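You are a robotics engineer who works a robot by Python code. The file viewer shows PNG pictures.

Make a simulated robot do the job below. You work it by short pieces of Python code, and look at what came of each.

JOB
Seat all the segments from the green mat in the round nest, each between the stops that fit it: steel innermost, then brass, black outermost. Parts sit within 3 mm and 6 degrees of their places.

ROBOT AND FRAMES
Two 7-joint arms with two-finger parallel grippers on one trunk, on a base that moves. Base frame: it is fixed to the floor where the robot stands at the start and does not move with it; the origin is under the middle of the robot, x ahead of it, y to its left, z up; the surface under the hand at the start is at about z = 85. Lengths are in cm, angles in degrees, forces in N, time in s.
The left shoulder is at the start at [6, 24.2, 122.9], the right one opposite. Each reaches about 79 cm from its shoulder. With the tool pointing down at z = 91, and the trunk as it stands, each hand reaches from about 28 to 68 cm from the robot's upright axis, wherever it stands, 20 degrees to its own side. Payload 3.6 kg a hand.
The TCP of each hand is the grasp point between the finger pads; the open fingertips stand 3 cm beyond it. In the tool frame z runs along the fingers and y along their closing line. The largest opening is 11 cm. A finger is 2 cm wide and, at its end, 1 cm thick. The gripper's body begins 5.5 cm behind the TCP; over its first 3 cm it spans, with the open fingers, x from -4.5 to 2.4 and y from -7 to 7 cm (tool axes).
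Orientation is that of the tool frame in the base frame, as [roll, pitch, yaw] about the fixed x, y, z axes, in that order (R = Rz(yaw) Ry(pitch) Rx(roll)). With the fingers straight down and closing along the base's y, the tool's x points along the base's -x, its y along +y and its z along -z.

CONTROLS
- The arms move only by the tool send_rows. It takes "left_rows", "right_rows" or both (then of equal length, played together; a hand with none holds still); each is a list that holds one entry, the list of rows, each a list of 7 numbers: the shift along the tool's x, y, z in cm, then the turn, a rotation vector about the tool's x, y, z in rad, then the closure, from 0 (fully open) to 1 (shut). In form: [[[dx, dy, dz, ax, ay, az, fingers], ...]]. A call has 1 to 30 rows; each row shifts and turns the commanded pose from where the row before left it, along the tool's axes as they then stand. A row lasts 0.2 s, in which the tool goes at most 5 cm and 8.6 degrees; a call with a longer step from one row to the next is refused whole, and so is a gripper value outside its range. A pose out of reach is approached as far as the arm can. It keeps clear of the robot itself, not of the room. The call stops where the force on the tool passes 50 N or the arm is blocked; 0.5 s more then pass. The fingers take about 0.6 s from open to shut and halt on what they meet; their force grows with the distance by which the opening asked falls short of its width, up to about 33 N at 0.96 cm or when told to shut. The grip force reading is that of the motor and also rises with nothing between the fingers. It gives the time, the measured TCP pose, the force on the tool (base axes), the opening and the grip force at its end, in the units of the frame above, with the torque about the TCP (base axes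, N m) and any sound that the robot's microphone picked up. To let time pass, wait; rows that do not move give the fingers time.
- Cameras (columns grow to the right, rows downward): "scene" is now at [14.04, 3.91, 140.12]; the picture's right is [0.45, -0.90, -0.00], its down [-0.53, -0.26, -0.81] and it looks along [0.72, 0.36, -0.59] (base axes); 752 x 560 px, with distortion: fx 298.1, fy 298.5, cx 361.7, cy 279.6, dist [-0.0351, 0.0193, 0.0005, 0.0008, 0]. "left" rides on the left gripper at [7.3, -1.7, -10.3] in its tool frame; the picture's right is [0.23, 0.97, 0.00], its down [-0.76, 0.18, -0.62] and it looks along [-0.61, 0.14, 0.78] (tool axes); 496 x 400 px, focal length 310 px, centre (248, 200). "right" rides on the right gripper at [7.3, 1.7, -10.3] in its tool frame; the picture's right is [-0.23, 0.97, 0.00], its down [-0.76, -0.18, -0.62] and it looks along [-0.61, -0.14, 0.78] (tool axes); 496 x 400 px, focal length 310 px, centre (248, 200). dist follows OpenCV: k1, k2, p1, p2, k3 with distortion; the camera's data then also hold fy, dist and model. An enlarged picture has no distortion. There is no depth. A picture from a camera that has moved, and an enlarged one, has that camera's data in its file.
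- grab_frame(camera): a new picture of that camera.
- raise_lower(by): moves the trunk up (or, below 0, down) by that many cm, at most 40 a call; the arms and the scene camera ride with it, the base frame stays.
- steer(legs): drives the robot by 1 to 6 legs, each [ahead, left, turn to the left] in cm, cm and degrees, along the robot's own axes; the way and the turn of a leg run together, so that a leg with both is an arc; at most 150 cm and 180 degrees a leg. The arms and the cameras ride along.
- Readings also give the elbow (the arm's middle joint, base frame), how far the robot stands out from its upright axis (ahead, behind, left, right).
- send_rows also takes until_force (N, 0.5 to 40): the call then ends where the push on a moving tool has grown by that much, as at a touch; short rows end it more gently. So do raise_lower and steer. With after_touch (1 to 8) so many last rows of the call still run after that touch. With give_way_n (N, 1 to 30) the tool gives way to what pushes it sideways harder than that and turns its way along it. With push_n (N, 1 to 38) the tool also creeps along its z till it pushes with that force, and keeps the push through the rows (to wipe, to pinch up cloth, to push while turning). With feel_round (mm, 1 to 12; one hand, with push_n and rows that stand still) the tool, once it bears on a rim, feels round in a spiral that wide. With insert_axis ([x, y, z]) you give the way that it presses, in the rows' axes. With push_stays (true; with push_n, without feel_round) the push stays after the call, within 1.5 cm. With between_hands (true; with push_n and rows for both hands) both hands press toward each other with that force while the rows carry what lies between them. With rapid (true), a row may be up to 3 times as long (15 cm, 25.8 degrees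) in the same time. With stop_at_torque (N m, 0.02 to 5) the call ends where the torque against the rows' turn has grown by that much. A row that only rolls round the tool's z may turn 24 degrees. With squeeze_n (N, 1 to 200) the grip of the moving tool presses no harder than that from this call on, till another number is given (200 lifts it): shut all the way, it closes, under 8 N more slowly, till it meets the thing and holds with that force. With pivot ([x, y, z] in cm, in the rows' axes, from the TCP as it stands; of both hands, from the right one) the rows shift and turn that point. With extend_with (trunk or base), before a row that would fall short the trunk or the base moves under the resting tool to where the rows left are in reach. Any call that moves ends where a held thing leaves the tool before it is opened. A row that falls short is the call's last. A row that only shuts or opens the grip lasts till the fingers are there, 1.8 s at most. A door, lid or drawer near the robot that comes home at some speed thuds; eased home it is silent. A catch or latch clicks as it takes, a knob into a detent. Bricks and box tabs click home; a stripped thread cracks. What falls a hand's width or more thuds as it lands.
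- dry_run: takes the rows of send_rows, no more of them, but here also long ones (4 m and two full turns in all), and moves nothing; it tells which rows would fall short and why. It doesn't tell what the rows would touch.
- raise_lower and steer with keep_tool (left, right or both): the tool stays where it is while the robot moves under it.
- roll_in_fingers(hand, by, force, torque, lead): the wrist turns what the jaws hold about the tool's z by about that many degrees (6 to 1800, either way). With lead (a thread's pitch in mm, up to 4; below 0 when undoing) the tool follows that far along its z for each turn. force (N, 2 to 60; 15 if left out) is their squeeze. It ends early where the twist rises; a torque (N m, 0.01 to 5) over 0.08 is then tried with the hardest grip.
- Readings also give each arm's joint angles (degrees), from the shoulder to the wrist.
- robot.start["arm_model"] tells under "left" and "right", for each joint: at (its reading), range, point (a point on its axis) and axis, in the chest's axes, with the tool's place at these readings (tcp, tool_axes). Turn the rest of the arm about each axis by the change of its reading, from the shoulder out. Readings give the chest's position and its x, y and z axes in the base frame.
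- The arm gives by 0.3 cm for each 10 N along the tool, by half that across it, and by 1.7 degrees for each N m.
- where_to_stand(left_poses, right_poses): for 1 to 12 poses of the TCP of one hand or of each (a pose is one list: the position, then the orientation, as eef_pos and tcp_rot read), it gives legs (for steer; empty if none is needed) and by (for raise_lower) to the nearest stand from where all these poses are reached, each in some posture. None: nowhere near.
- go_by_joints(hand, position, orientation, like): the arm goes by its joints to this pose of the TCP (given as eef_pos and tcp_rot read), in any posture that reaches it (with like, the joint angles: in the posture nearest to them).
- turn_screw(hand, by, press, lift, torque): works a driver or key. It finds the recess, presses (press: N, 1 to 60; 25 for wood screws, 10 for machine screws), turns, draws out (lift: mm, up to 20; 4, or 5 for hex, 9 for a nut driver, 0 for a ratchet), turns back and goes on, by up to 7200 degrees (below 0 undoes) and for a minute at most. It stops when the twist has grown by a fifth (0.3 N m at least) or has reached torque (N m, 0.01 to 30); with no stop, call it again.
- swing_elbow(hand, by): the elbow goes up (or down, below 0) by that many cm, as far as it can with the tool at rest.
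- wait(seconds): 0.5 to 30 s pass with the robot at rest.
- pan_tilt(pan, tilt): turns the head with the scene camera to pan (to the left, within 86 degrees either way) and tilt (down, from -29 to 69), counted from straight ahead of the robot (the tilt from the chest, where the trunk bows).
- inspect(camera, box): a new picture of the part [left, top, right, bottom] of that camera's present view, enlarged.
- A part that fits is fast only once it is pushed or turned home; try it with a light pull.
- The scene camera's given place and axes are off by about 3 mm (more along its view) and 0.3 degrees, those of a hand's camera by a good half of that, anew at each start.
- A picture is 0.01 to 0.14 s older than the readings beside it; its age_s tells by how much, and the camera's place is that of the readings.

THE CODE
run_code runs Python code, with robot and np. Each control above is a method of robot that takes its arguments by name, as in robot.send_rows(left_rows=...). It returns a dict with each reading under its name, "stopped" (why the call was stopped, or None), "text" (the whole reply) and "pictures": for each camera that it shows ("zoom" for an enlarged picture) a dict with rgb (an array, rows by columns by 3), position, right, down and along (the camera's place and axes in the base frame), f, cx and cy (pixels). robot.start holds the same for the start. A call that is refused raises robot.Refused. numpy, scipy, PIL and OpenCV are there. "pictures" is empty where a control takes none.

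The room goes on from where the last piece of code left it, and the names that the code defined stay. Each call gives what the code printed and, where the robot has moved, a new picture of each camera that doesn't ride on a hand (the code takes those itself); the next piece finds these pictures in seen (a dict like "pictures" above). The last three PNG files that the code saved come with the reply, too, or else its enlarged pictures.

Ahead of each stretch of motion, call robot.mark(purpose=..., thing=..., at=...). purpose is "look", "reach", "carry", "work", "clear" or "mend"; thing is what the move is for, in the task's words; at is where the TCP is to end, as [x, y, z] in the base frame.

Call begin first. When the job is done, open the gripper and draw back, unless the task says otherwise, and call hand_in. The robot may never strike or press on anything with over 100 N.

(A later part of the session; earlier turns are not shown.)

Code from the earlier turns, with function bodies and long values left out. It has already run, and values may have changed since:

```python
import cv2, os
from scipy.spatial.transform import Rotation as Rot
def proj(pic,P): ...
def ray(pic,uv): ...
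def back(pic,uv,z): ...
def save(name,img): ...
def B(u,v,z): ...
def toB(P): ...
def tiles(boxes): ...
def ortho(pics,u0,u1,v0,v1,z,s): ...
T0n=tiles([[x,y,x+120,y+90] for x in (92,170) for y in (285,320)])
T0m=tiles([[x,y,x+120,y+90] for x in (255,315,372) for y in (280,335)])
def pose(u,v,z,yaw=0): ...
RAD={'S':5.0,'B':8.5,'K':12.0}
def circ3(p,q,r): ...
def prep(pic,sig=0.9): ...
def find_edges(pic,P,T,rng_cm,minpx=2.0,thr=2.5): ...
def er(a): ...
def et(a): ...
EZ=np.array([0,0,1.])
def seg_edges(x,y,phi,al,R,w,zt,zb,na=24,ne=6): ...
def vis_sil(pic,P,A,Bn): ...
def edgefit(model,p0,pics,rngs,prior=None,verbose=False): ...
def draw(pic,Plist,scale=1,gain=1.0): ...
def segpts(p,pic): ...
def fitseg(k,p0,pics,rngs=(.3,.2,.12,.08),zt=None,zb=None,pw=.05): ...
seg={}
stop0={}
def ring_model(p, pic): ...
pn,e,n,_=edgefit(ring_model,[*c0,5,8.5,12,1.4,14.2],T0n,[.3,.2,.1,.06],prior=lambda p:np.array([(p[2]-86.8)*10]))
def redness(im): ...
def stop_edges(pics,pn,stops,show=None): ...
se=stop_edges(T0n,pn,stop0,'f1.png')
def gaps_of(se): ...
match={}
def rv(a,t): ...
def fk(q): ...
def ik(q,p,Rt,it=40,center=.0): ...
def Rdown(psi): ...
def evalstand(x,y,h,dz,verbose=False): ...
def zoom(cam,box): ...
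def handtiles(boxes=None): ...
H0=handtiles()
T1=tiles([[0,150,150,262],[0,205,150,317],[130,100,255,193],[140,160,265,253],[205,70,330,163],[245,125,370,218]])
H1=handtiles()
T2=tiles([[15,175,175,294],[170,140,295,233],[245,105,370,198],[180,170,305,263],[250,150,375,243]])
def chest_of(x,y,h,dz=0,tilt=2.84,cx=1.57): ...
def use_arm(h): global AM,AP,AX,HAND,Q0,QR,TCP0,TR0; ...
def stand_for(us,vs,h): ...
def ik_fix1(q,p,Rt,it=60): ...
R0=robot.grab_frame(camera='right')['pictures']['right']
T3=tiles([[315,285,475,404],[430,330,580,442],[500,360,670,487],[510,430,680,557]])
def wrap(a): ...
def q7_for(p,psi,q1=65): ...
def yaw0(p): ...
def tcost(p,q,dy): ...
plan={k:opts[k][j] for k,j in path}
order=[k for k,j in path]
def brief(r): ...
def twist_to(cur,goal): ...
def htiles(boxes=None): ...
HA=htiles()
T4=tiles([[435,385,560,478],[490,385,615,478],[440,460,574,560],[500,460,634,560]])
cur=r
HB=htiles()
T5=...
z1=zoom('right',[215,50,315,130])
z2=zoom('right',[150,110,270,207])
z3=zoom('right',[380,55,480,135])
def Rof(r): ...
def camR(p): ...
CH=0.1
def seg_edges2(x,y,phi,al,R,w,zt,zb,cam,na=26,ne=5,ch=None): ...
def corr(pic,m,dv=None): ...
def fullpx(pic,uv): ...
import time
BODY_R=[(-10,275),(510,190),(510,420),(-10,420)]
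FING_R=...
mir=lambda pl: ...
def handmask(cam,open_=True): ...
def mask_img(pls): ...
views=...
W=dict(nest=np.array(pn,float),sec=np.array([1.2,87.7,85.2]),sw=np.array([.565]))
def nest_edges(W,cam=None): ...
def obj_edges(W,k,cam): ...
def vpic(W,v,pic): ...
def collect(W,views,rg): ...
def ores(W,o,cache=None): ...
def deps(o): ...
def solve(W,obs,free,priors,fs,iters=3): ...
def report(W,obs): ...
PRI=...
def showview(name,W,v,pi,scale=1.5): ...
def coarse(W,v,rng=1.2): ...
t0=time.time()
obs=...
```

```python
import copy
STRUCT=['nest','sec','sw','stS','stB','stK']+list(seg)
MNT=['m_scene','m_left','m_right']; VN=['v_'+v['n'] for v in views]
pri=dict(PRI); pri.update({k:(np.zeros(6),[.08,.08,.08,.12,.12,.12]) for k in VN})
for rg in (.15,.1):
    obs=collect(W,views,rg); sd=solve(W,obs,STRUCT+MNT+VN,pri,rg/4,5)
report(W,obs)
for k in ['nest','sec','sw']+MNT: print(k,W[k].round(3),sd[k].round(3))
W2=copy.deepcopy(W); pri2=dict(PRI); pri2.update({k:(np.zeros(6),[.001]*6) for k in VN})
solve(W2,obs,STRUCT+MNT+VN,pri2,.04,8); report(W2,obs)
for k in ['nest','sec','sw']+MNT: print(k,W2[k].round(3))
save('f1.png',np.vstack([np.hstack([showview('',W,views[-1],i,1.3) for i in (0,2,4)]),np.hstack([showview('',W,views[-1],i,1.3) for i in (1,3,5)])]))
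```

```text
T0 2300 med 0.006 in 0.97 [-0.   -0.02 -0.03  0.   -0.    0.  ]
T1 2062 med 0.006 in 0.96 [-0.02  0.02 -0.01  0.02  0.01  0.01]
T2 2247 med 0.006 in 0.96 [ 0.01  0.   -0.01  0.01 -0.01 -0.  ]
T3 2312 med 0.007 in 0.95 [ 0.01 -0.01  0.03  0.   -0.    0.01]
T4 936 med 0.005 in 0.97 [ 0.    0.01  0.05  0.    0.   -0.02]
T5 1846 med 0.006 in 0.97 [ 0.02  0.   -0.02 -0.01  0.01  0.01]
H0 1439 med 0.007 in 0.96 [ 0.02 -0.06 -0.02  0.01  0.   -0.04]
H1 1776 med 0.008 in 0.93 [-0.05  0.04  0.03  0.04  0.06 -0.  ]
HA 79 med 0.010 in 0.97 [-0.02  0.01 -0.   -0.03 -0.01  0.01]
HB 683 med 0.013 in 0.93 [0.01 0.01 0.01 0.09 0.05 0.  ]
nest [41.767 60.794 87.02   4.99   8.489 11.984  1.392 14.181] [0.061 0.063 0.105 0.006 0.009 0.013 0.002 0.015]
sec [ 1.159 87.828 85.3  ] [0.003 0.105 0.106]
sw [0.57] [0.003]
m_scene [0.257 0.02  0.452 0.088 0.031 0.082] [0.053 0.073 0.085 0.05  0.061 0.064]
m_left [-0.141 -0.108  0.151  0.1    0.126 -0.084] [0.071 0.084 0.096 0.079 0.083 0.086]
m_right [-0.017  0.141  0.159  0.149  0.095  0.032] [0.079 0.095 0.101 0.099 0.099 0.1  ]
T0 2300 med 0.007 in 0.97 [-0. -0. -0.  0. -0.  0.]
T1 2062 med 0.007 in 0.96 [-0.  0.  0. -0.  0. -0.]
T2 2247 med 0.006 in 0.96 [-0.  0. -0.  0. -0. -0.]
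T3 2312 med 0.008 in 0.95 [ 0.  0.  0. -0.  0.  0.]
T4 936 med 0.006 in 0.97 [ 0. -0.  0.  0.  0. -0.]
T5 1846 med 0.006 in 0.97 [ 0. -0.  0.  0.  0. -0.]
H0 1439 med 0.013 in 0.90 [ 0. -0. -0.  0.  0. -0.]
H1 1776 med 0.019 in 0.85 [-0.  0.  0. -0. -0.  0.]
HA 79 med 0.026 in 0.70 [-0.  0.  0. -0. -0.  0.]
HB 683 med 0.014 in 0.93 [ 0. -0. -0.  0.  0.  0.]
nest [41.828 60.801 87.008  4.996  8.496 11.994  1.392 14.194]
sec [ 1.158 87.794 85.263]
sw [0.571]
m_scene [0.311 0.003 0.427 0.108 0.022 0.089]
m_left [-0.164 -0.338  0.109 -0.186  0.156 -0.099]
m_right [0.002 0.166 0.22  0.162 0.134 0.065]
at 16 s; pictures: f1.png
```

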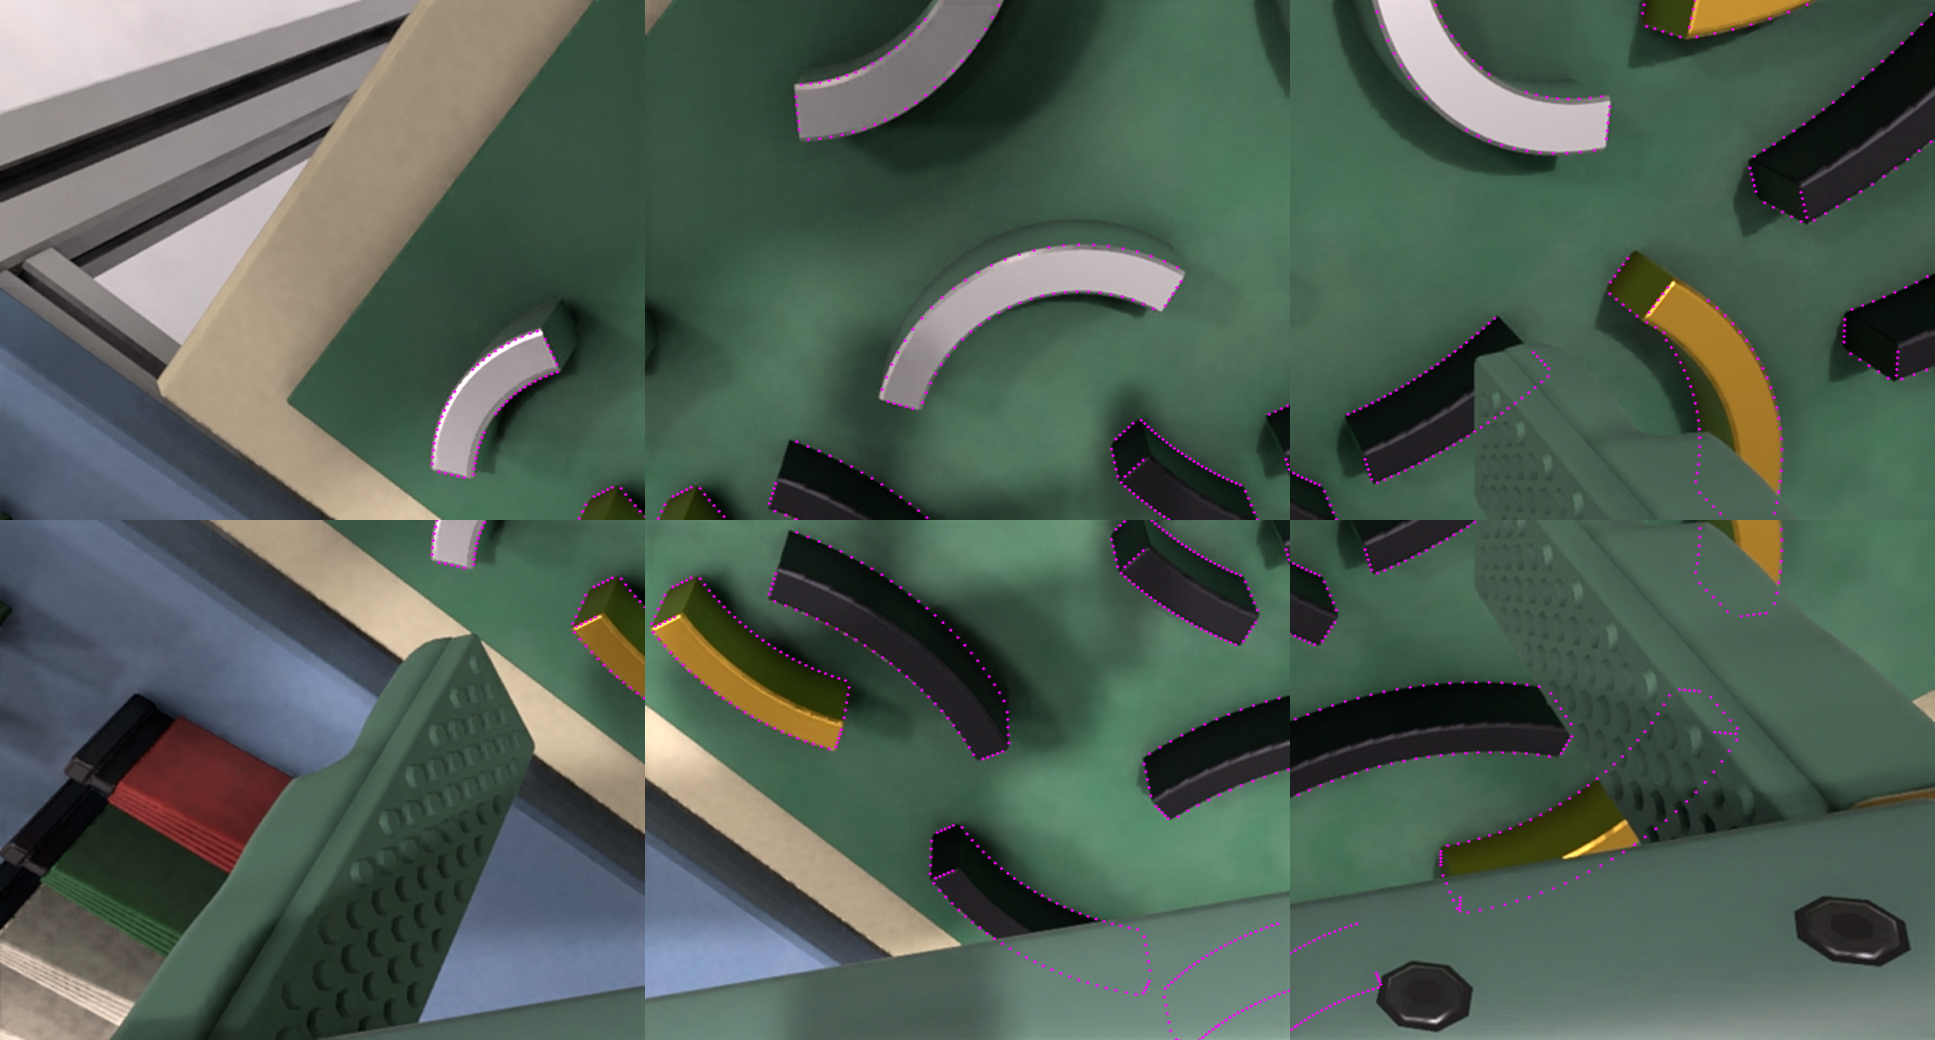

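```python
for k in W2:
    if not k.startswith('v_'): W[k]=W2[k].copy()
W['m_right']=np.array([0,.15,.19,.155,.11,.05])
for k in VN:
    if k[2]=='T': W[k]=np.zeros(6)
NZ=87.0
def gapinfo(k):
    m=k[0]; a_=W['st'+m]; i=match[k]; a0=a_[i]; a1=a0+(a_[(i+1)%len(a_)]-a0)%(2*np.pi)
    return (a0+a1)/2,(a1-a0)/2-W['sw'][0]/2/RAD[m]
for k in order: g=gapinfo(k); print(k,W[k][:2].round(2),'phi %.1f span %.1f gap %.1f at %.1f play %.2f'%(np.degrees(W[k][2]),np.degrees(2*W[k][3]),np.degrees(2*g[1]),np.degrees(g[0]),2*(g[1]-W[k][3])*RAD[k[0]]))
def orth(R): u_,_,vt=np.linalg.svd(R); return u_@vt
XS=[]
def addX(r,pic):
    Rt=Rof(r); XS.append(np.r_[Rt.T@(pic['position']-r['right_eef_pos']),Rot.from_matrix(Rt.T@orth(camR(pic))).as_rotvec()])
XS+= [np.r_[7.352,1.781,-10.169,np.radians([-27.24,-34.5,98.78])],np.r_[7.364,1.667,-10.282,np.radians([-27.42,-34.51,98.85])],np.r_[7.395,1.588,-10.569,np.radians([-27.54,-34.54,98.81])]]
XT=np.array([7.33,1.70,-10.31]); XR=Rot.from_rotvec(np.mean(XS,0)[3:]).as_matrix(); print(XR.T.round(3))
def tool_from(pic):
    R=orth(camR(pic))@XR.T; return pic['position']-R@XT,R
def now(r=None):
    pic=robot.grab_frame(camera='right')['pictures']['right']
    if r is not None: addX(r,pic)
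    return tool_from(pic)
def psi_of(R): return np.arctan2(R[1,1],R[0,1])
def tilt_of(R): return np.degrees(Rot.from_matrix(R@Rdown(psi_of(R)).T).as_rotvec()[:2])
def clos(w): return float(np.clip(1-w/11,0,1))
def rows_from(p0,R0,poses):
    rows=[]
    for p,R,c in poses:
        rows.append([*map(float,R0.T@(p-p0)),*map(float,Rot.from_matrix(R0.T@R).as_rotvec()),float(c)]); p0,R0=p,R
    return rows
def ramp(n,a=2.5):
    """progress after each of n rows, with eased start and end"""
    t=(np.arange(n*20)+.5)/20; a=min(a,n/2); v=np.minimum(1,np.minimum(t,n-t)/a); v=np.sin(v*np.pi/2)**1.5; s=np.cumsum(v); return (s/s[-1])[19::20]
def nrows(dist,dpsi,vmax=4.6,wmax=8.3,a=2.5):
    n=2
    while True:
        d=np.diff(np.r_[0,ramp(n,a)]).max()
        if d*dist<=vmax and d*abs(np.degrees(dpsi))<=wmax: return n
        n+=1
p0,R0_=now(); print(p0,np.degrees(psi_of(R0_)),tilt_of(R0_))
k='S2'; pt=np.array([*W[k][:2],92.2]); ps=W[k][2]+plan[k]['sg']; dps=wrap(ps-psi_of(R0_)); n=nrows(np.linalg.norm(pt-p0),dps); s=ramp(n)
poses=[(p0+(pt-p0)*np.array([t,t,t**1.3]),Rdown(psi_of(R0_)+dps*t),clos(11+(2.6-11)*min(1,t*1.2))) for t in s]
rows=rows_from(p0,R0_,poses); print(n,np.round(rows,2)); print(robot.dry_run(right_rows=[rows]))
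```

```text
S2 [53.62  3.36] phi -152.8 span 60.5 gap 63.0 at 354.1 play 0.22
S4 [53.03 25.59] phi -51.1 span 88.1 gap 90.7 at 77.5 play 0.22
S3 [54.57 16.01] phi -175.6 span 102.5 gap 103.7 at 264.2 play 0.10
S1 [49.17 15.67] phi 19.8 span 74.4 gap 76.5 at 167.6 play 0.19
B4 [63.13 32.44] phi 109.6 span 58.3 gap 59.3 at 327.9 play 0.15
B3 [80.51 17.41] phi -155.2 span 37.6 gap 39.2 at 381.0 play 0.23
B6 [61.33  5.34] phi -59.2 span 44.7 gap 45.9 at 137.4 play 0.18
B5 [52.69 35.45] phi 20.6 span 64.9 gap 66.2 at 77.5 play 0.19
B1 [64.94 43.2 ] phi -164.4 span 51.1 gap 52.4 at 268.2 play 0.19
B2 [75.65 28.66] phi 29.9 span 73.1 gap 74.0 at 201.2 play 0.13
K3 [45.79 33.34] phi 32.6 span 40.1 gap 40.9 at 250.4 play 0.16
K2 [56.9  36.53] phi 31.9 span 32.5 gap 33.3 at 290.3 play 0.18
K9 [61.62 10.68] phi 118.4 span 43.8 gap 44.9 at 88.0 play 0.23
K8 [74.98 10.77] phi -55.2 span 47.8 gap 48.6 at 334.0 play 0.17
K7 [69.07 22.14] phi 177.1 span 52.4 gap 53.4 at 172.1 play 0.20
K4 [42.94 28.85] phi -154.8 span 28.6 gap 29.6 at 128.0 play 0.21
K6 [62.45 19.2 ] phi -51.0 span 21.0 gap 21.9 at 51.9 play 0.18
K1 [62.53 39.86] phi 22.2 span 36.3 gap 37.2 at 379.6 play 0.19
K5 [61.44 24.73] phi 19.7 span 24.9 gap 25.7 at 214.4 play 0.16
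[[-0.228  0.974 -0.   ]
 [-0.762 -0.179 -0.623]
 [-0.607 -0.142  0.782]]
[ 52.52387742  15.64172739 106.90203865] 84.87259059876259 [-0.27826991 -0.08416444]
10 [[-0.05 -0.29  0.12 -0.    0.    0.02  0.02]
 [-0.23 -1.11  0.78  0.    0.    0.09  0.11]
 [-0.46 -1.5   1.44  0.    0.    0.13  0.22]
 [-0.65 -1.44  1.72  0.    0.    0.13  0.34]
 [-0.83 -1.35  1.91  0.    0.    0.13  0.46]
 [-1.   -1.23  2.07  0.    0.    0.13  0.58]
 [-1.15 -1.09  2.2   0.    0.    0.13  0.69]
 [-1.26 -0.92  2.29  0.    0.    0.13  0.76]
 [-0.99 -0.54  1.72  0.    0.    0.09  0.76]
 [-0.27 -0.12  0.46  0.    0.    0.02  0.76]]
{'stopped': None, 'text': 'every row is in reach', 'every row is in reach': '', 'pictures': {}}
at 16 s; pictures: scene
```

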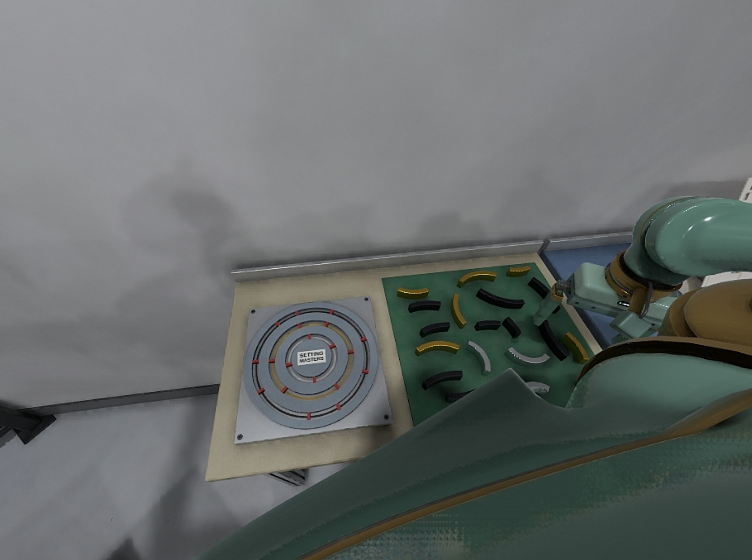

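```python
robot.mark(purpose='reach',thing='steel segment (shortest)',at=[float(v) for v in pt])
r=robot.send_rows(right_rows=[rows]); cur=r; brief(r); print(r['pictures'].keys())
p1,R1=now(r); print('cam-derived',p1.round(3),'err',(p1-pt).round(3),'yaw err %.2f'%np.degrees(wrap(psi_of(R1)-ps)),'tilt',tilt_of(R1).round(2))
HC=htiles([[x,y,x+150,y+121] for x in (90,220) for y in (20,130)])
full=robot.grab_frame(camera='right')['pictures']['right']
vv=dict(n='HC',cam='right',pics=[full]+HC,objs=['S2','B6'])
save('f1.png',showview('',W,vv,0,2)); save('f2.png',np.vstack([np.hstack([showview('',W,vv,i,1.3) for i in (1,3)]),np.hstack([showview('',W,vv,i,1.3) for i in (2,4)])]))
```

```text
t 18.5 stop None pos [53.46, 3.55, 92.31] rot [-179.8, -0.2, 117.3] F [-0.1, -0.4, 0.6] T [-0.01, 0.02, 0.01] open 2.59 0.0 q [80.4, 122.0, -132.5, 112.5, 83.7, -45.3, 116.1] elb [38.71, -6.24, 134.34] chest [11.11, 39.49, 133.05]
dict_keys([])
cam-derived [53.53   3.417 92.242] err [-0.087  0.053  0.042] yaw err 0.21 tilt [0.1  0.17]
at 18 s; pictures: scene, f1.png, f2.png
```

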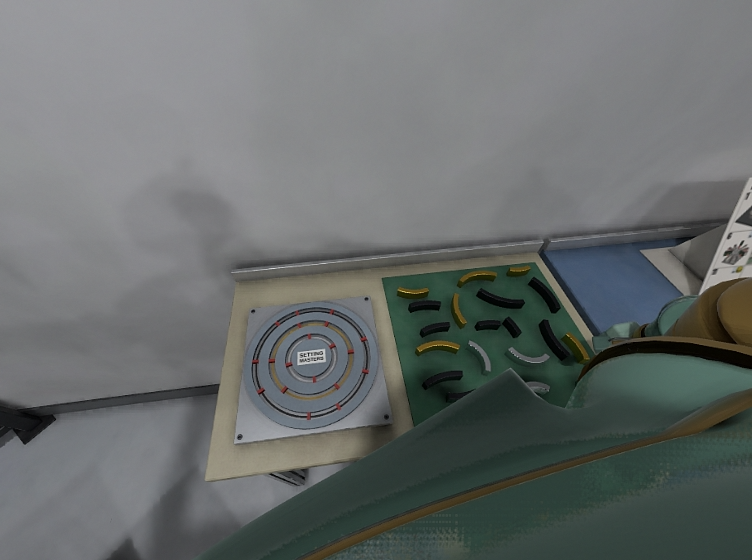

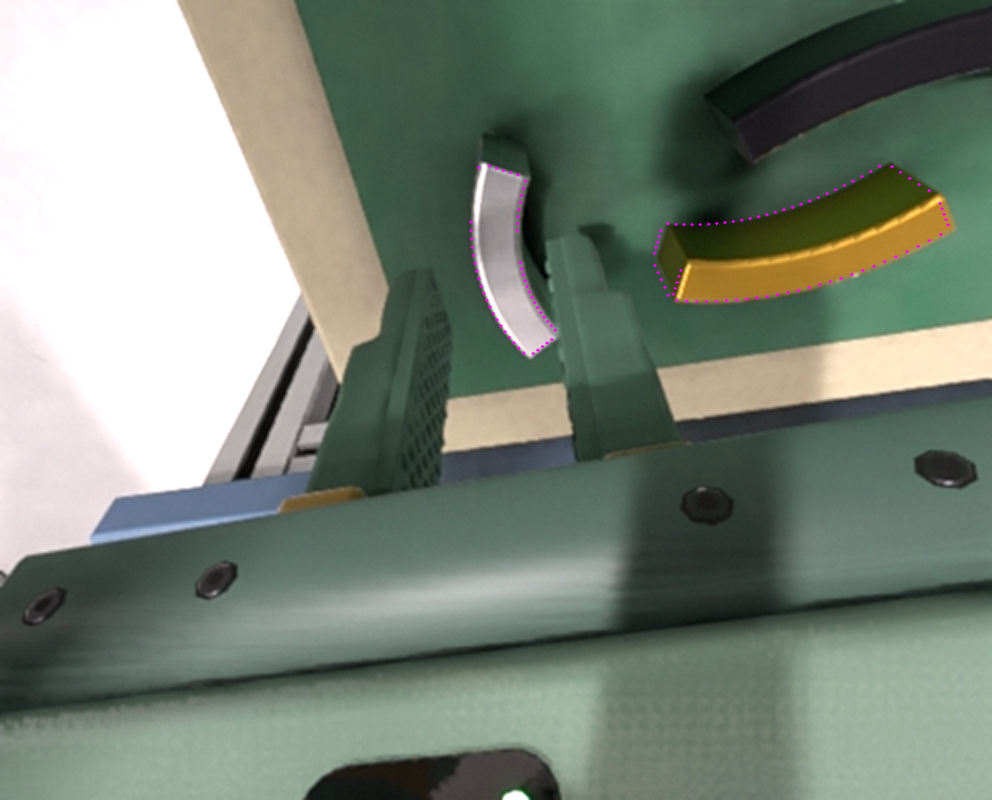

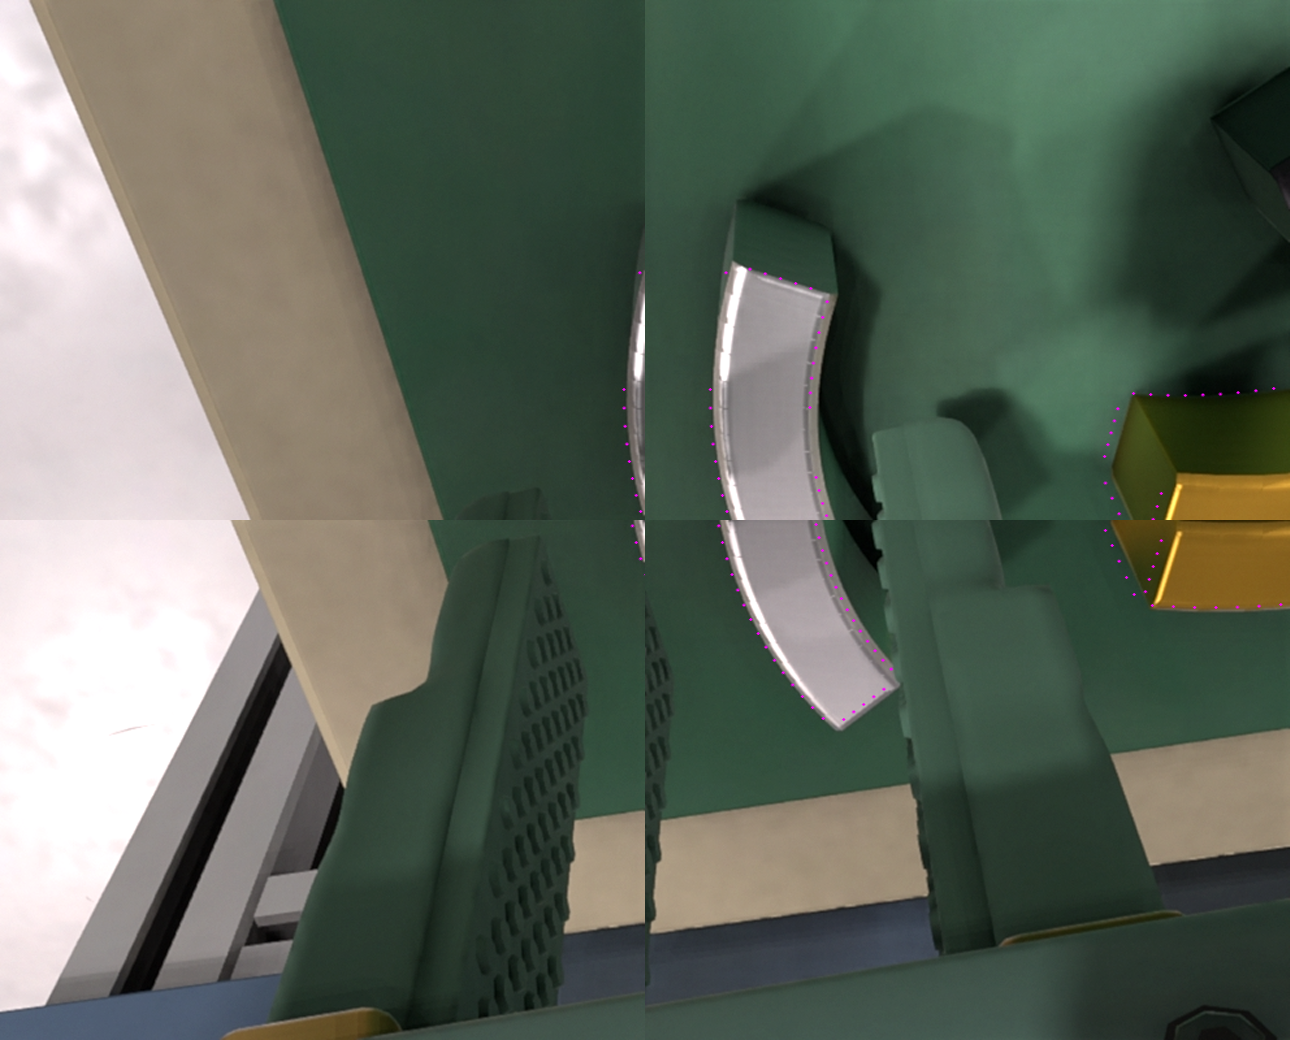

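```python
def finger_mask(w,pic):
    p,R=tool_from(pic); cp_=corr(pic,W['m_right']); pls=[BODY_R]
    for sg in (1,-1):
        for (z0,z1,t,hx) in ((1,3.1,1.1,1.12),(-6,1.3,1.75,1.2)):
            P=np.array([[x,sg*y,z] for x in (-hx,hx) for y in (w/2-.08,w/2+t) for z in (z0,z1)])
            q=fullpx(cp_,proj(cp_,p+P@R.T)); pls.append(cv2.convexHull(q.astype(np.int32))[:,0])
    m=np.zeros((400,496),np.uint8)
    for pl in pls: cv2.fillPoly(m,[np.array(pl,np.int32)],1)
    return cv2.dilate(m,np.ones((3,3),np.uint8))
vC=dict(n='HC',cam='right',pics=HC+[full],objs=['S2','B6','K9'],mask=finger_mask(2.6,full)); views.append(vC); W['v_HC']=np.zeros(6)
def recal(rgs=(.15,.08),struct=True):
    VN=['v_'+v['n'] for v in views if v['cam']!='scene']; pri=dict(PRI); pri.update({k:(np.zeros(6),[.04,.04,.04,.06,.06,.06]) for k in VN})
    for rg in rgs:
        obs=collect(W,views,rg); sd=solve(W,obs,(STRUCT if struct else [])+MNT+VN,pri,rg/4,4)
    report(W,[o for o in obs if o['v']['cam']=='right'])
    for k in ['nest','sec','sw','m_right']: print(k,W[k].round(3))
recal()
cp_=corr(full,W['m_right']); im=draw(cp_,[p1+np.array([[x,y,z] for x in (-1,1) for y in (-1.295,1.295) for z in np.arange(-3,3.1,.5)])@R1.T],3)
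save('f1.png',im[250:750,450:1050])
print(W['S2'],R1.T@(np.array([*W['S2'][:2],87.8])-p1))
```

```text
HA 79 med 0.010 in 0.99 [-0.    0.03  0.   -0.04 -0.    0.02]
HB 685 med 0.014 in 0.94 [ 0.04  0.02 -0.02  0.03  0.05 -0.02]
HC 162 med 0.010 in 0.88 [-0.04 -0.03  0.02  0.03 -0.04  0.01]
nest [41.829 60.803 86.997  4.995  8.497 11.995  1.394 14.194]
sec [ 1.161 87.784 85.256]
sw [0.57]
m_right [-0.038  0.169  0.236  0.176  0.085  0.07 ]
[53.61942551  3.35282098 -2.66883264  0.52876991] [-0.11021451  0.05807232  4.44190062]
at 18 s; pictures: f1.png
```

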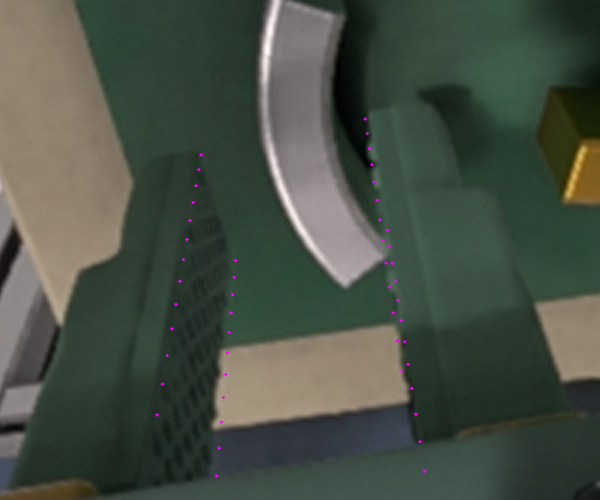

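```python
GZ=89.6
def grasp_pt(k,z=GZ):
    R=RAD[k[0]]; return np.array([*W[k][:2],z])-er(W[k][2])*0.25/(R-.6)
pg=grasp_pt(k); s=ramp(4,2)
poses=[(p1+(pg-p1)*np.array([min(1,2*t)]*2+[t]),Rdown(ps),clos(2.6)) for t in s]+[(pg,Rdown(ps),clos(2.6)),(pg,Rdown(ps),1.)]
robot.mark(purpose='reach',thing='steel segment (shortest)',at=[float(v) for v in pg])
r=robot.send_rows(right_rows=[rows_from(p1,R1,poses)]); cur=r; brief(r)
p2,R2=now(r); print('cam-derived',p2.round(3),'err',(p2-pg).round(3),'yaw err %.2f'%np.degrees(wrap(psi_of(R2)-ps)),'tilt',tilt_of(R2).round(2))
HD=htiles([[195,20,335,133],[195,100,335,213]])
full=robot.grab_frame(camera='right')['pictures']['right']
vv=dict(n='HD',cam='right',pics=[full]+HD,objs=['S2','B6','K9'])
save('f1.png',showview('',W,vv,0,2)); save('f2.png',np.hstack([showview('',W,vv,i,1.8) for i in (1,2)]))
```

```text
t 20.1 stop None pos [53.7, 3.48, 89.59] rot [-179.9, -0.1, 116.7] F [-1.0, -1.0, 1.2] T [0.02, 0.01, 0.0] open 1.27 33.0 q [85.1, 118.4, -139.9, 108.2, 81.0, -41.5, 117.2] elb [39.98, -5.57, 132.58] chest [10.97, 39.46, 133.13]
cam-derived [53.557  3.192 89.667] err [-0.113 -0.187  0.067] yaw err -0.22 tilt [0.03 0.27]
at 20 s; pictures: scene, f1.png, f2.png
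```

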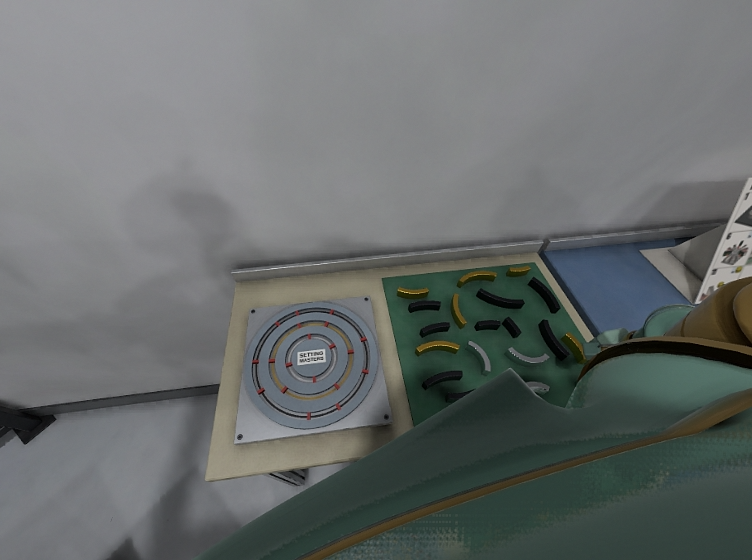

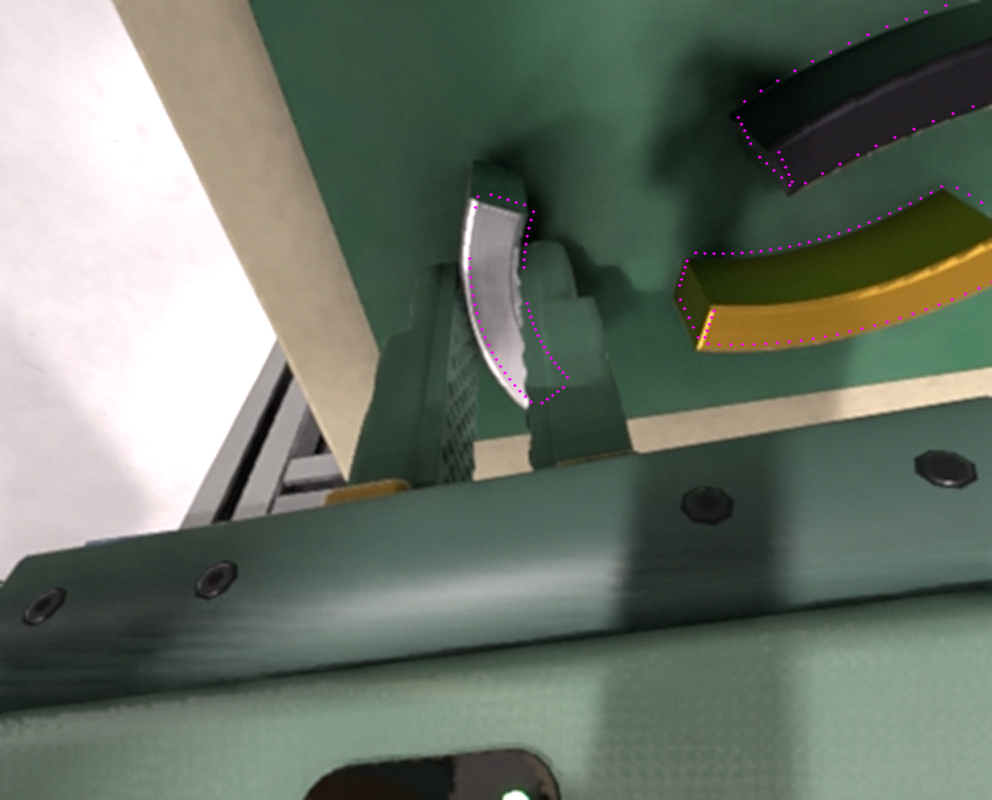

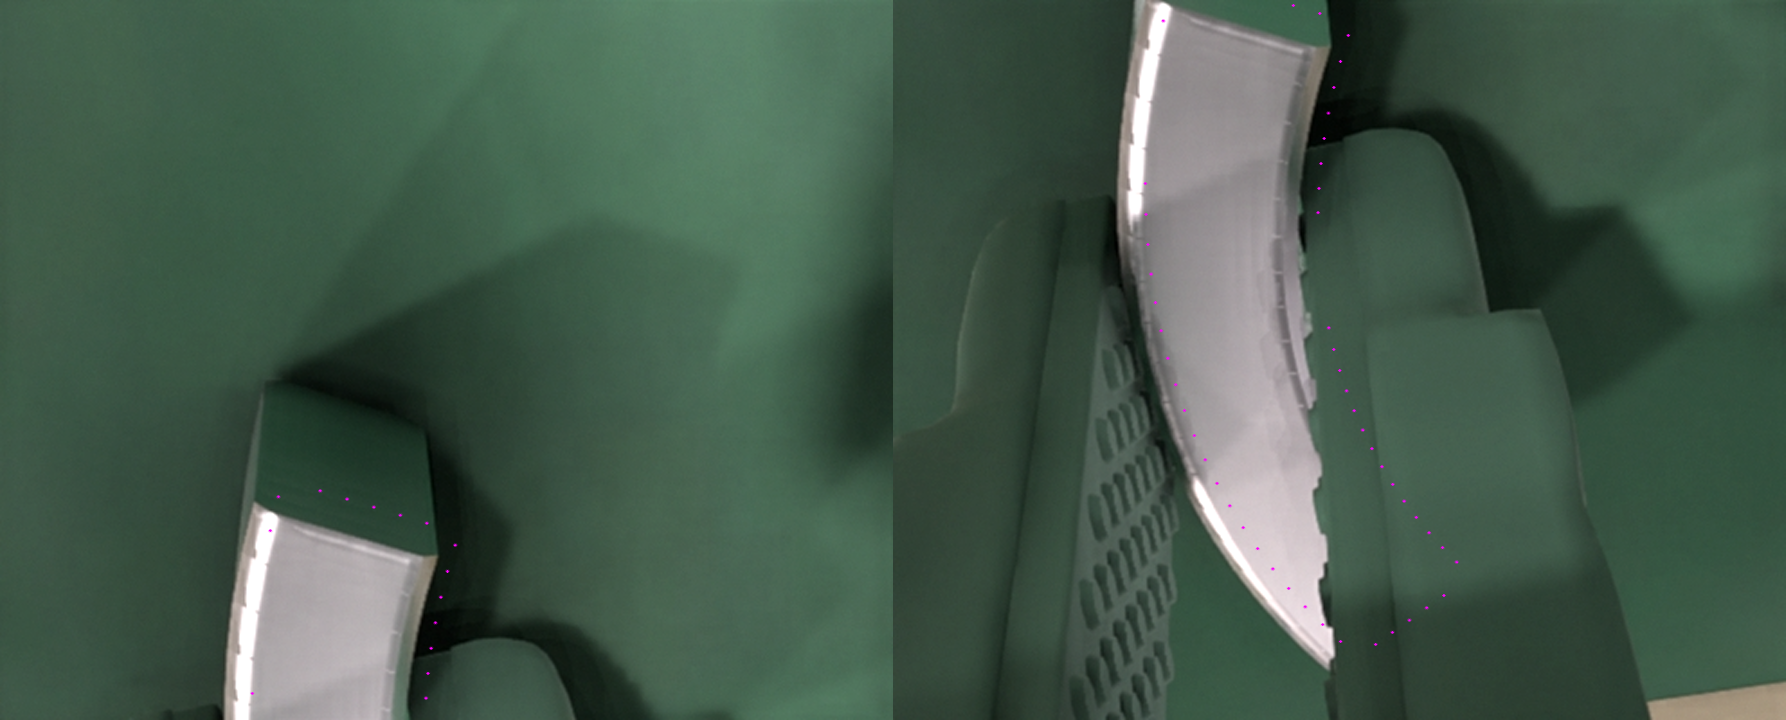

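```python
RV=Rdown(np.pi/2)
def Xtrue():
    m=W['m_right']; return XT+XR@m[:3], XR@Rot.from_rotvec(np.radians(m[3:])).as_matrix()
def tool_of_cam(cp_):
    t,R=Xtrue(); Rt=camR(cp_)@R.T; return cp_['position']-Rt@t,Rt
def with_tool(pic,p,Rt):
    prep(pic); t,R=Xtrue(); o=dict(pic); o['position']=p+Rt@t; o['right'],o['down'],o['along']=(Rt@R).T; return o
def seg_mask(m,cp_,x,y,phi,al,R,zt,zb,pad=.05,T=None):
    c=np.array([x,y,0])-R*er(phi); an=phi+(al+pad/R)*np.linspace(-1,1,9)
    for a0,a1 in zip(an[:-1],an[1:]):
        P=np.array([c+(R+s*(.6+pad))*er(a_)+z*EZ for a_ in (a0,a1) for s in (1,-1) for z in (zt,zb)])
        if T is not None: P=T(P)
        if ((P-cp_['position'])@cp_['along']).min()<2: continue
        q=fullpx(cp_,proj(cp_,P)); cv2.fillPoly(m,[cv2.convexHull(np.round(q).astype(np.int32))[:,0]],1)
def masked(mask,cp_,P):
    q=np.round(fullpx(cp_,proj(cp_,P))).astype(int); ins=(q[:,0]>=0)&(q[:,0]<496)&(q[:,1]>=0)&(q[:,1]<400)&((P-cp_['position'])@cp_['along']>2)
    ok=ins.copy(); ok[ins]=mask[q[ins,1],q[ins,0]]==0; return ok
def gather(cps,P,T,M,rg,thr=2.5):
    M=M.copy();I=[];X=[];N=[]
    for cp_ in cps:
        ii=np.where(M)[0]
        if len(ii)==0: break
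        i,uv,n=find_edges(cp_,P[ii],T[ii],rg,thr=thr); I.append(ii[i]);X.append((uv-[cp_['cx'],cp_['cy']])/cp_['f']);N.append(n); M[ii[i]]=False
    return np.concatenate(I),np.vstack(X),np.vstack(N)
def eres(cp_,P,X,N):
    d=(P-cp_['position'])@camR(cp_); return ((d[:,:2]/d[:,2:]-X)*N).sum(1)*d[:,2]
def irls(f,x,mu,sd,fs,sig=.03,it=6):
    sd=np.array(sd,float)
    for _ in range(it):
        r=f(x); J=np.array([(f(x+1e-4*e)-r)/1e-4 for e in np.eye(len(x))]).T; w=1/(1+(r/fs)**2)**2/sig**2
        H=J.T@(J*w[:,None])+np.diag(1/sd**2); x=x-np.linalg.solve(H,J.T@(w*r)+(x-mu)/sd**2)
    return x,f(x),np.sqrt(np.diag(np.linalg.inv(H)))
HW,HCH=1.19,.13
def held_T(h):
    Rr=Rot.from_rotvec(np.radians([h[4],h[5],0])).as_matrix(); o=np.array([0,0,-2.4]); return lambda P:(P-o)@Rr.T+o
def held_edges(k,h,cam):
    # h: x,y,phi(deg),zt,tiltx,tilty,width ; frame: tool at origin with Rdown(90 deg)
    P,T,M,L=seg_edges2(h[0],h[1],np.radians(h[2]),half_span(k),RAD[k[0]],h[6],h[3],h[3]-2.5,cam,na=60,ne=9,ch=HCH)
    P[L=='te',2]-=.035
    return held_T(h)(P),T,M,L
def half_span(k): return gapinfo(k)[1]-0.095/RAD[k[0]]
def held_guess(k,zt=-1.8):
    R=RAD[k[0]]; phi=90+np.degrees(plan[k]['sg']); return np.array([0,np.sin(np.radians(phi))*.25/(R-.6),phi,zt,0,0,HW])
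def fit_held(k,pics,w,h0,sd=(.2,.08,2,.04,.4,.4,.02),rgs=(.25,.15,.08,.05),labels=('lo','near','te','be','v','ba')):
    cps=[with_tool(p,np.zeros(3),RV) for p in pics]; cam=cps[0]['position']; mask=finger_mask(w,pics[0]); h=h0.copy()
    for rg in rgs:
        P,T,M,L=held_edges(k,h,cam); M=M&np.isin(L,labels)
        ok=masked(mask,cps[0],P)|((L=='lo')&(P[:,1]<0)&masked(BODYM,cps[0],P)&masked(plusfinger(w,cps[0]),cps[0],P))
        if k[0]!='S': ok&=(L!='near')
        i,X,N=gather(cps,P,T,M&ok,rg)
        h,r,s_=irls(lambda h:eres(cps[0],held_edges(k,h,cam)[0][i],X,N),h,h0,sd,max(.025,rg/2.5))
    info={l:(int((L[i]==l).sum()),round(float(np.median(abs(r[L[i]==l]))),3)) for l in set(L[i])}
    return h,s_,info,(cps,P[M&ok])
BODYM=mask_img([BODY_R])
def plusfinger(w,cp_):
    m=np.zeros((400,496),np.uint8); P=np.array([[x,y,z] for x in (-1.15,1.15) for y in (w/2-.1,w/2+1.7) for z in (-3.1,6)])
    cv2.fillPoly(m,[cv2.convexHull(fullpx(cp_,proj(cp_,P)).astype(np.int32))[:,0]],1); return cv2.dilate(m,np.ones((3,3),np.uint8))
placed={}; onmat=set(seg)
def fix_tool(pics,w,p,R,objs,held=None,rgs=(.3,.18,.1,.06),sd=(.15,.15,.1,.25,.25,.3)):
    def pose_(x): return p+x[:3],Rot.from_rotvec(np.radians(x[3:])).as_matrix()@R
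    x=np.zeros(6); cam=with_tool(pics[0],p,R)['position']; E=[]
    for k in objs:
        P,T,M=obj_edges(W,k,cam) if k!='nest' else nest_edges_fine(); E.append((P,T,M))
    P,T,M=[np.concatenate(a_) for a_ in zip(*E)]
    for rg in rgs:
        cps=[with_tool(q,*pose_(x)) for q in pics]; mask=finger_mask(w,pics[0])
        if held is not None:
            k,h=held; seg_mask(mask,with_tool(pics[0],np.zeros(3),RV),h[0],h[1],np.radians(h[2]),half_span(k),RAD[k[0]],h[3],h[3]-2.5,pad=.08,T=held_T(h))
        if 'nest' in objs:
            for k in placed: g=gapinfo(k); seg_mask(mask,cps[0],*(W['nest'][:3]+RAD[k[0]]*er(g[0]))[:2],g[0],g[1],RAD[k[0]],88.7,87.0,pad=.1)
        i,X,N=gather(cps,P,T,M&masked(mask,cps[0],P),rg)
        x,r,s_=irls(lambda x:eres(with_tool(pics[0],*pose_(x)),P[i],X,N),x,np.zeros(6),sd,max(.025,rg/2.5))
    return pose_(x),x,s_,(len(r),round(float(np.median(abs(r))),3)),([with_tool(q,*pose_(x)) for q in pics],P[i])
def nest_edges_fine():
    p=W['nest']; c=p[:3]; Ps=[];Ts=[];M=[];f=np.linspace(-.55,.55,10)[:,None]
    for m,R in zip('SBK',p[3:6]):
        an=np.arange(0,2*np.pi,.2/RAD[m]); far=np.abs(wrap(an[:,None]-W['st'+m][None])).min(1)*RAD[m]>0.45
        for sg in (1,-1): Ps.append(c+(R+sg*p[6]/2)*er(an));Ts.append(et(an));M.append(far)
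        for a_ in W['st'+m]:
            for sg in (1,-1): Ps.append(c+(R+f)*er(a_)+sg*W['sw'][0]/2*et(a_));Ts.append(np.tile(er(a_),(10,1)));M.append(np.ones(10,bool))
    an=np.radians(np.arange(0,360,1.)); Ps.append(c+p[7]*er(an));Ts.append(et(an));M.append(an>-1)
    return np.vstack(Ps),np.vstack(Ts),np.concatenate(M)
HDall=HD+htiles([[320,0,496,142],[320,90,496,232]])
h0=held_guess('S2')
(pv,Rv),x,s_,inf,dbg=fix_tool(HDall,1.27,pg,Rdown(ps),['B6','K9']); print('tool vs aim',x.round(3),s_.round(3),inf)
h0[3]=W['sec'][1]-pv[2]
h,s_,info,dbg=fit_held('S2',HD,1.27,h0); print(h.round(3),s_.round(3),info)
save('f2.png',np.hstack([draw(c_,[dbg[1]],1.8,1.3) for c_ in dbg[0]]))
```

```text
tool vs aim [-0.038 -0.025 -0.069  0.088  0.031 -0.328] [0.016 0.019 0.03  0.156 0.148 0.114] (107, 0.005)
[ 1.20000e-02 -9.00000e-03  2.70566e+02 -1.75100e+00 -4.50000e-02
  1.46000e-01  1.15200e+00] [0.017 0.01  0.292 0.039 0.33  0.316 0.013] {np.str_('v'): (9, 0.01), np.str_('be'): (9, 0.027), np.str_('near'): (2, 0.01), np.str_('te'): (9, 0.003), np.str_('lo'): (47, 0.01)}
at 20 s; pictures: f2.png
```

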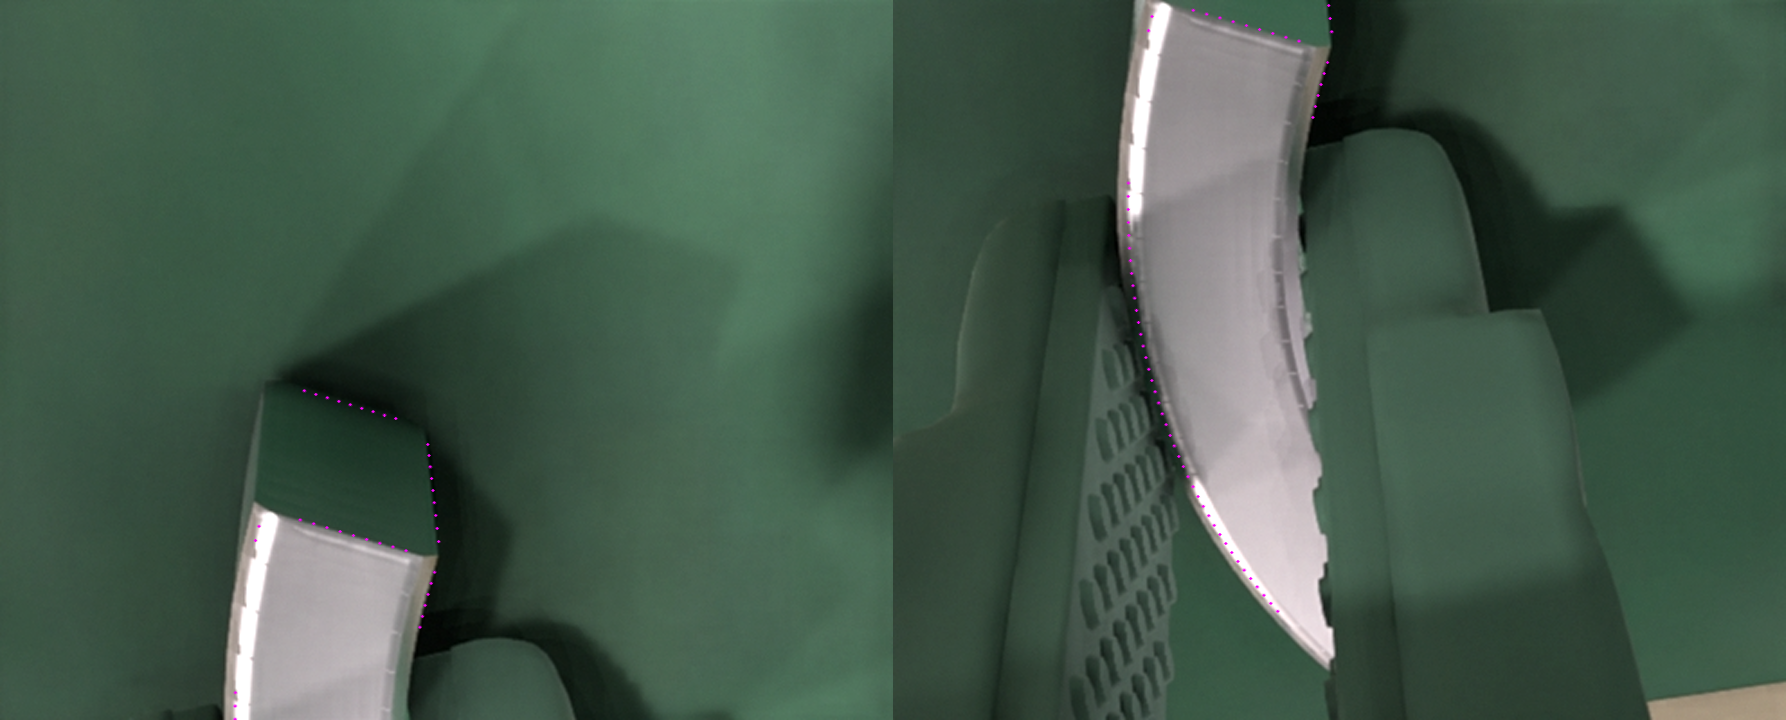

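```python
def greenpic(cp_):
    im=cv2.GaussianBlur(cp_['rgb'].astype(np.float32),(0,0),.8); g=(im[...,1]-im[...,0])/(im.sum(2)+25)
    o=dict(cp_); o['g']=np.repeat(cv2.GaussianBlur((np.clip(g,.0,.09)*700).astype(np.float32),(0,0),.8)[...,None],3,2); return o
HW,HCH=1.2,.17
def fit_held(k,pics,w,h0,sd=(.2,.08,2,.03,.3,.3,.02),rgs=(.25,.15,.08,.05),green=True):
    cps=[with_tool(p,np.zeros(3),RV) for p in pics]; cam=cps[0]['position']; mask=finger_mask(w,pics[0]); h=h0.copy()
    gps=[greenpic(c_) for c_ in cps] if green else cps; pf_=plusfinger(w,cps[0])|BODYM
    for rg in rgs:
        P,T,M,L=held_edges(k,h,cam)
        ok=M&(masked(mask,cps[0],P)|(np.isin(L,['lo','te'])&masked(pf_,cps[0],P)))
        A_=np.isin(L,['lo','near'] if k[0]=='S' else ['lo']); B_=np.isin(L,['te'] if k[0]=='S' else ['te','be','v','ba'])
        i,X,N=[np.concatenate(a_) for a_ in zip(gather(gps,P,T,ok&A_,rg),gather(cps,P,T,ok&B_,rg))]
        h,r,s_=irls(lambda h:eres(cps[0],held_edges(k,h,cam)[0][i],X,N),h,h0,sd,max(.025,rg/2.5))
    info={str(l):(int((L[i]==l).sum()),round(float(np.median(abs(r[L[i]==l]))),3)) for l in set(L[i])}
    P,T,M,L=held_edges(k,h,cam)
    return h,s_,info,(cps,P[M])
np.set_printoptions(suppress=True,linewidth=170)
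h0[6]=HW
h,s_,info,dbg=fit_held('S2',HD,1.27,h0); print(h.round(3),s_.round(3),info)
save('f2.png',np.hstack([draw(c_,[dbg[1]],1.8,1.3) for c_ in dbg[0]]))
```

```text
[ -0.006  -0.054 270.214  -1.743   0.013   0.03    1.221] [0.018 0.01  0.29  0.03  0.299 0.293 0.015] {'lo': (49, 0.011), 'te': (9, 0.002), 'near': (2, 0.013)}
at 20 s; pictures: f2.png
```

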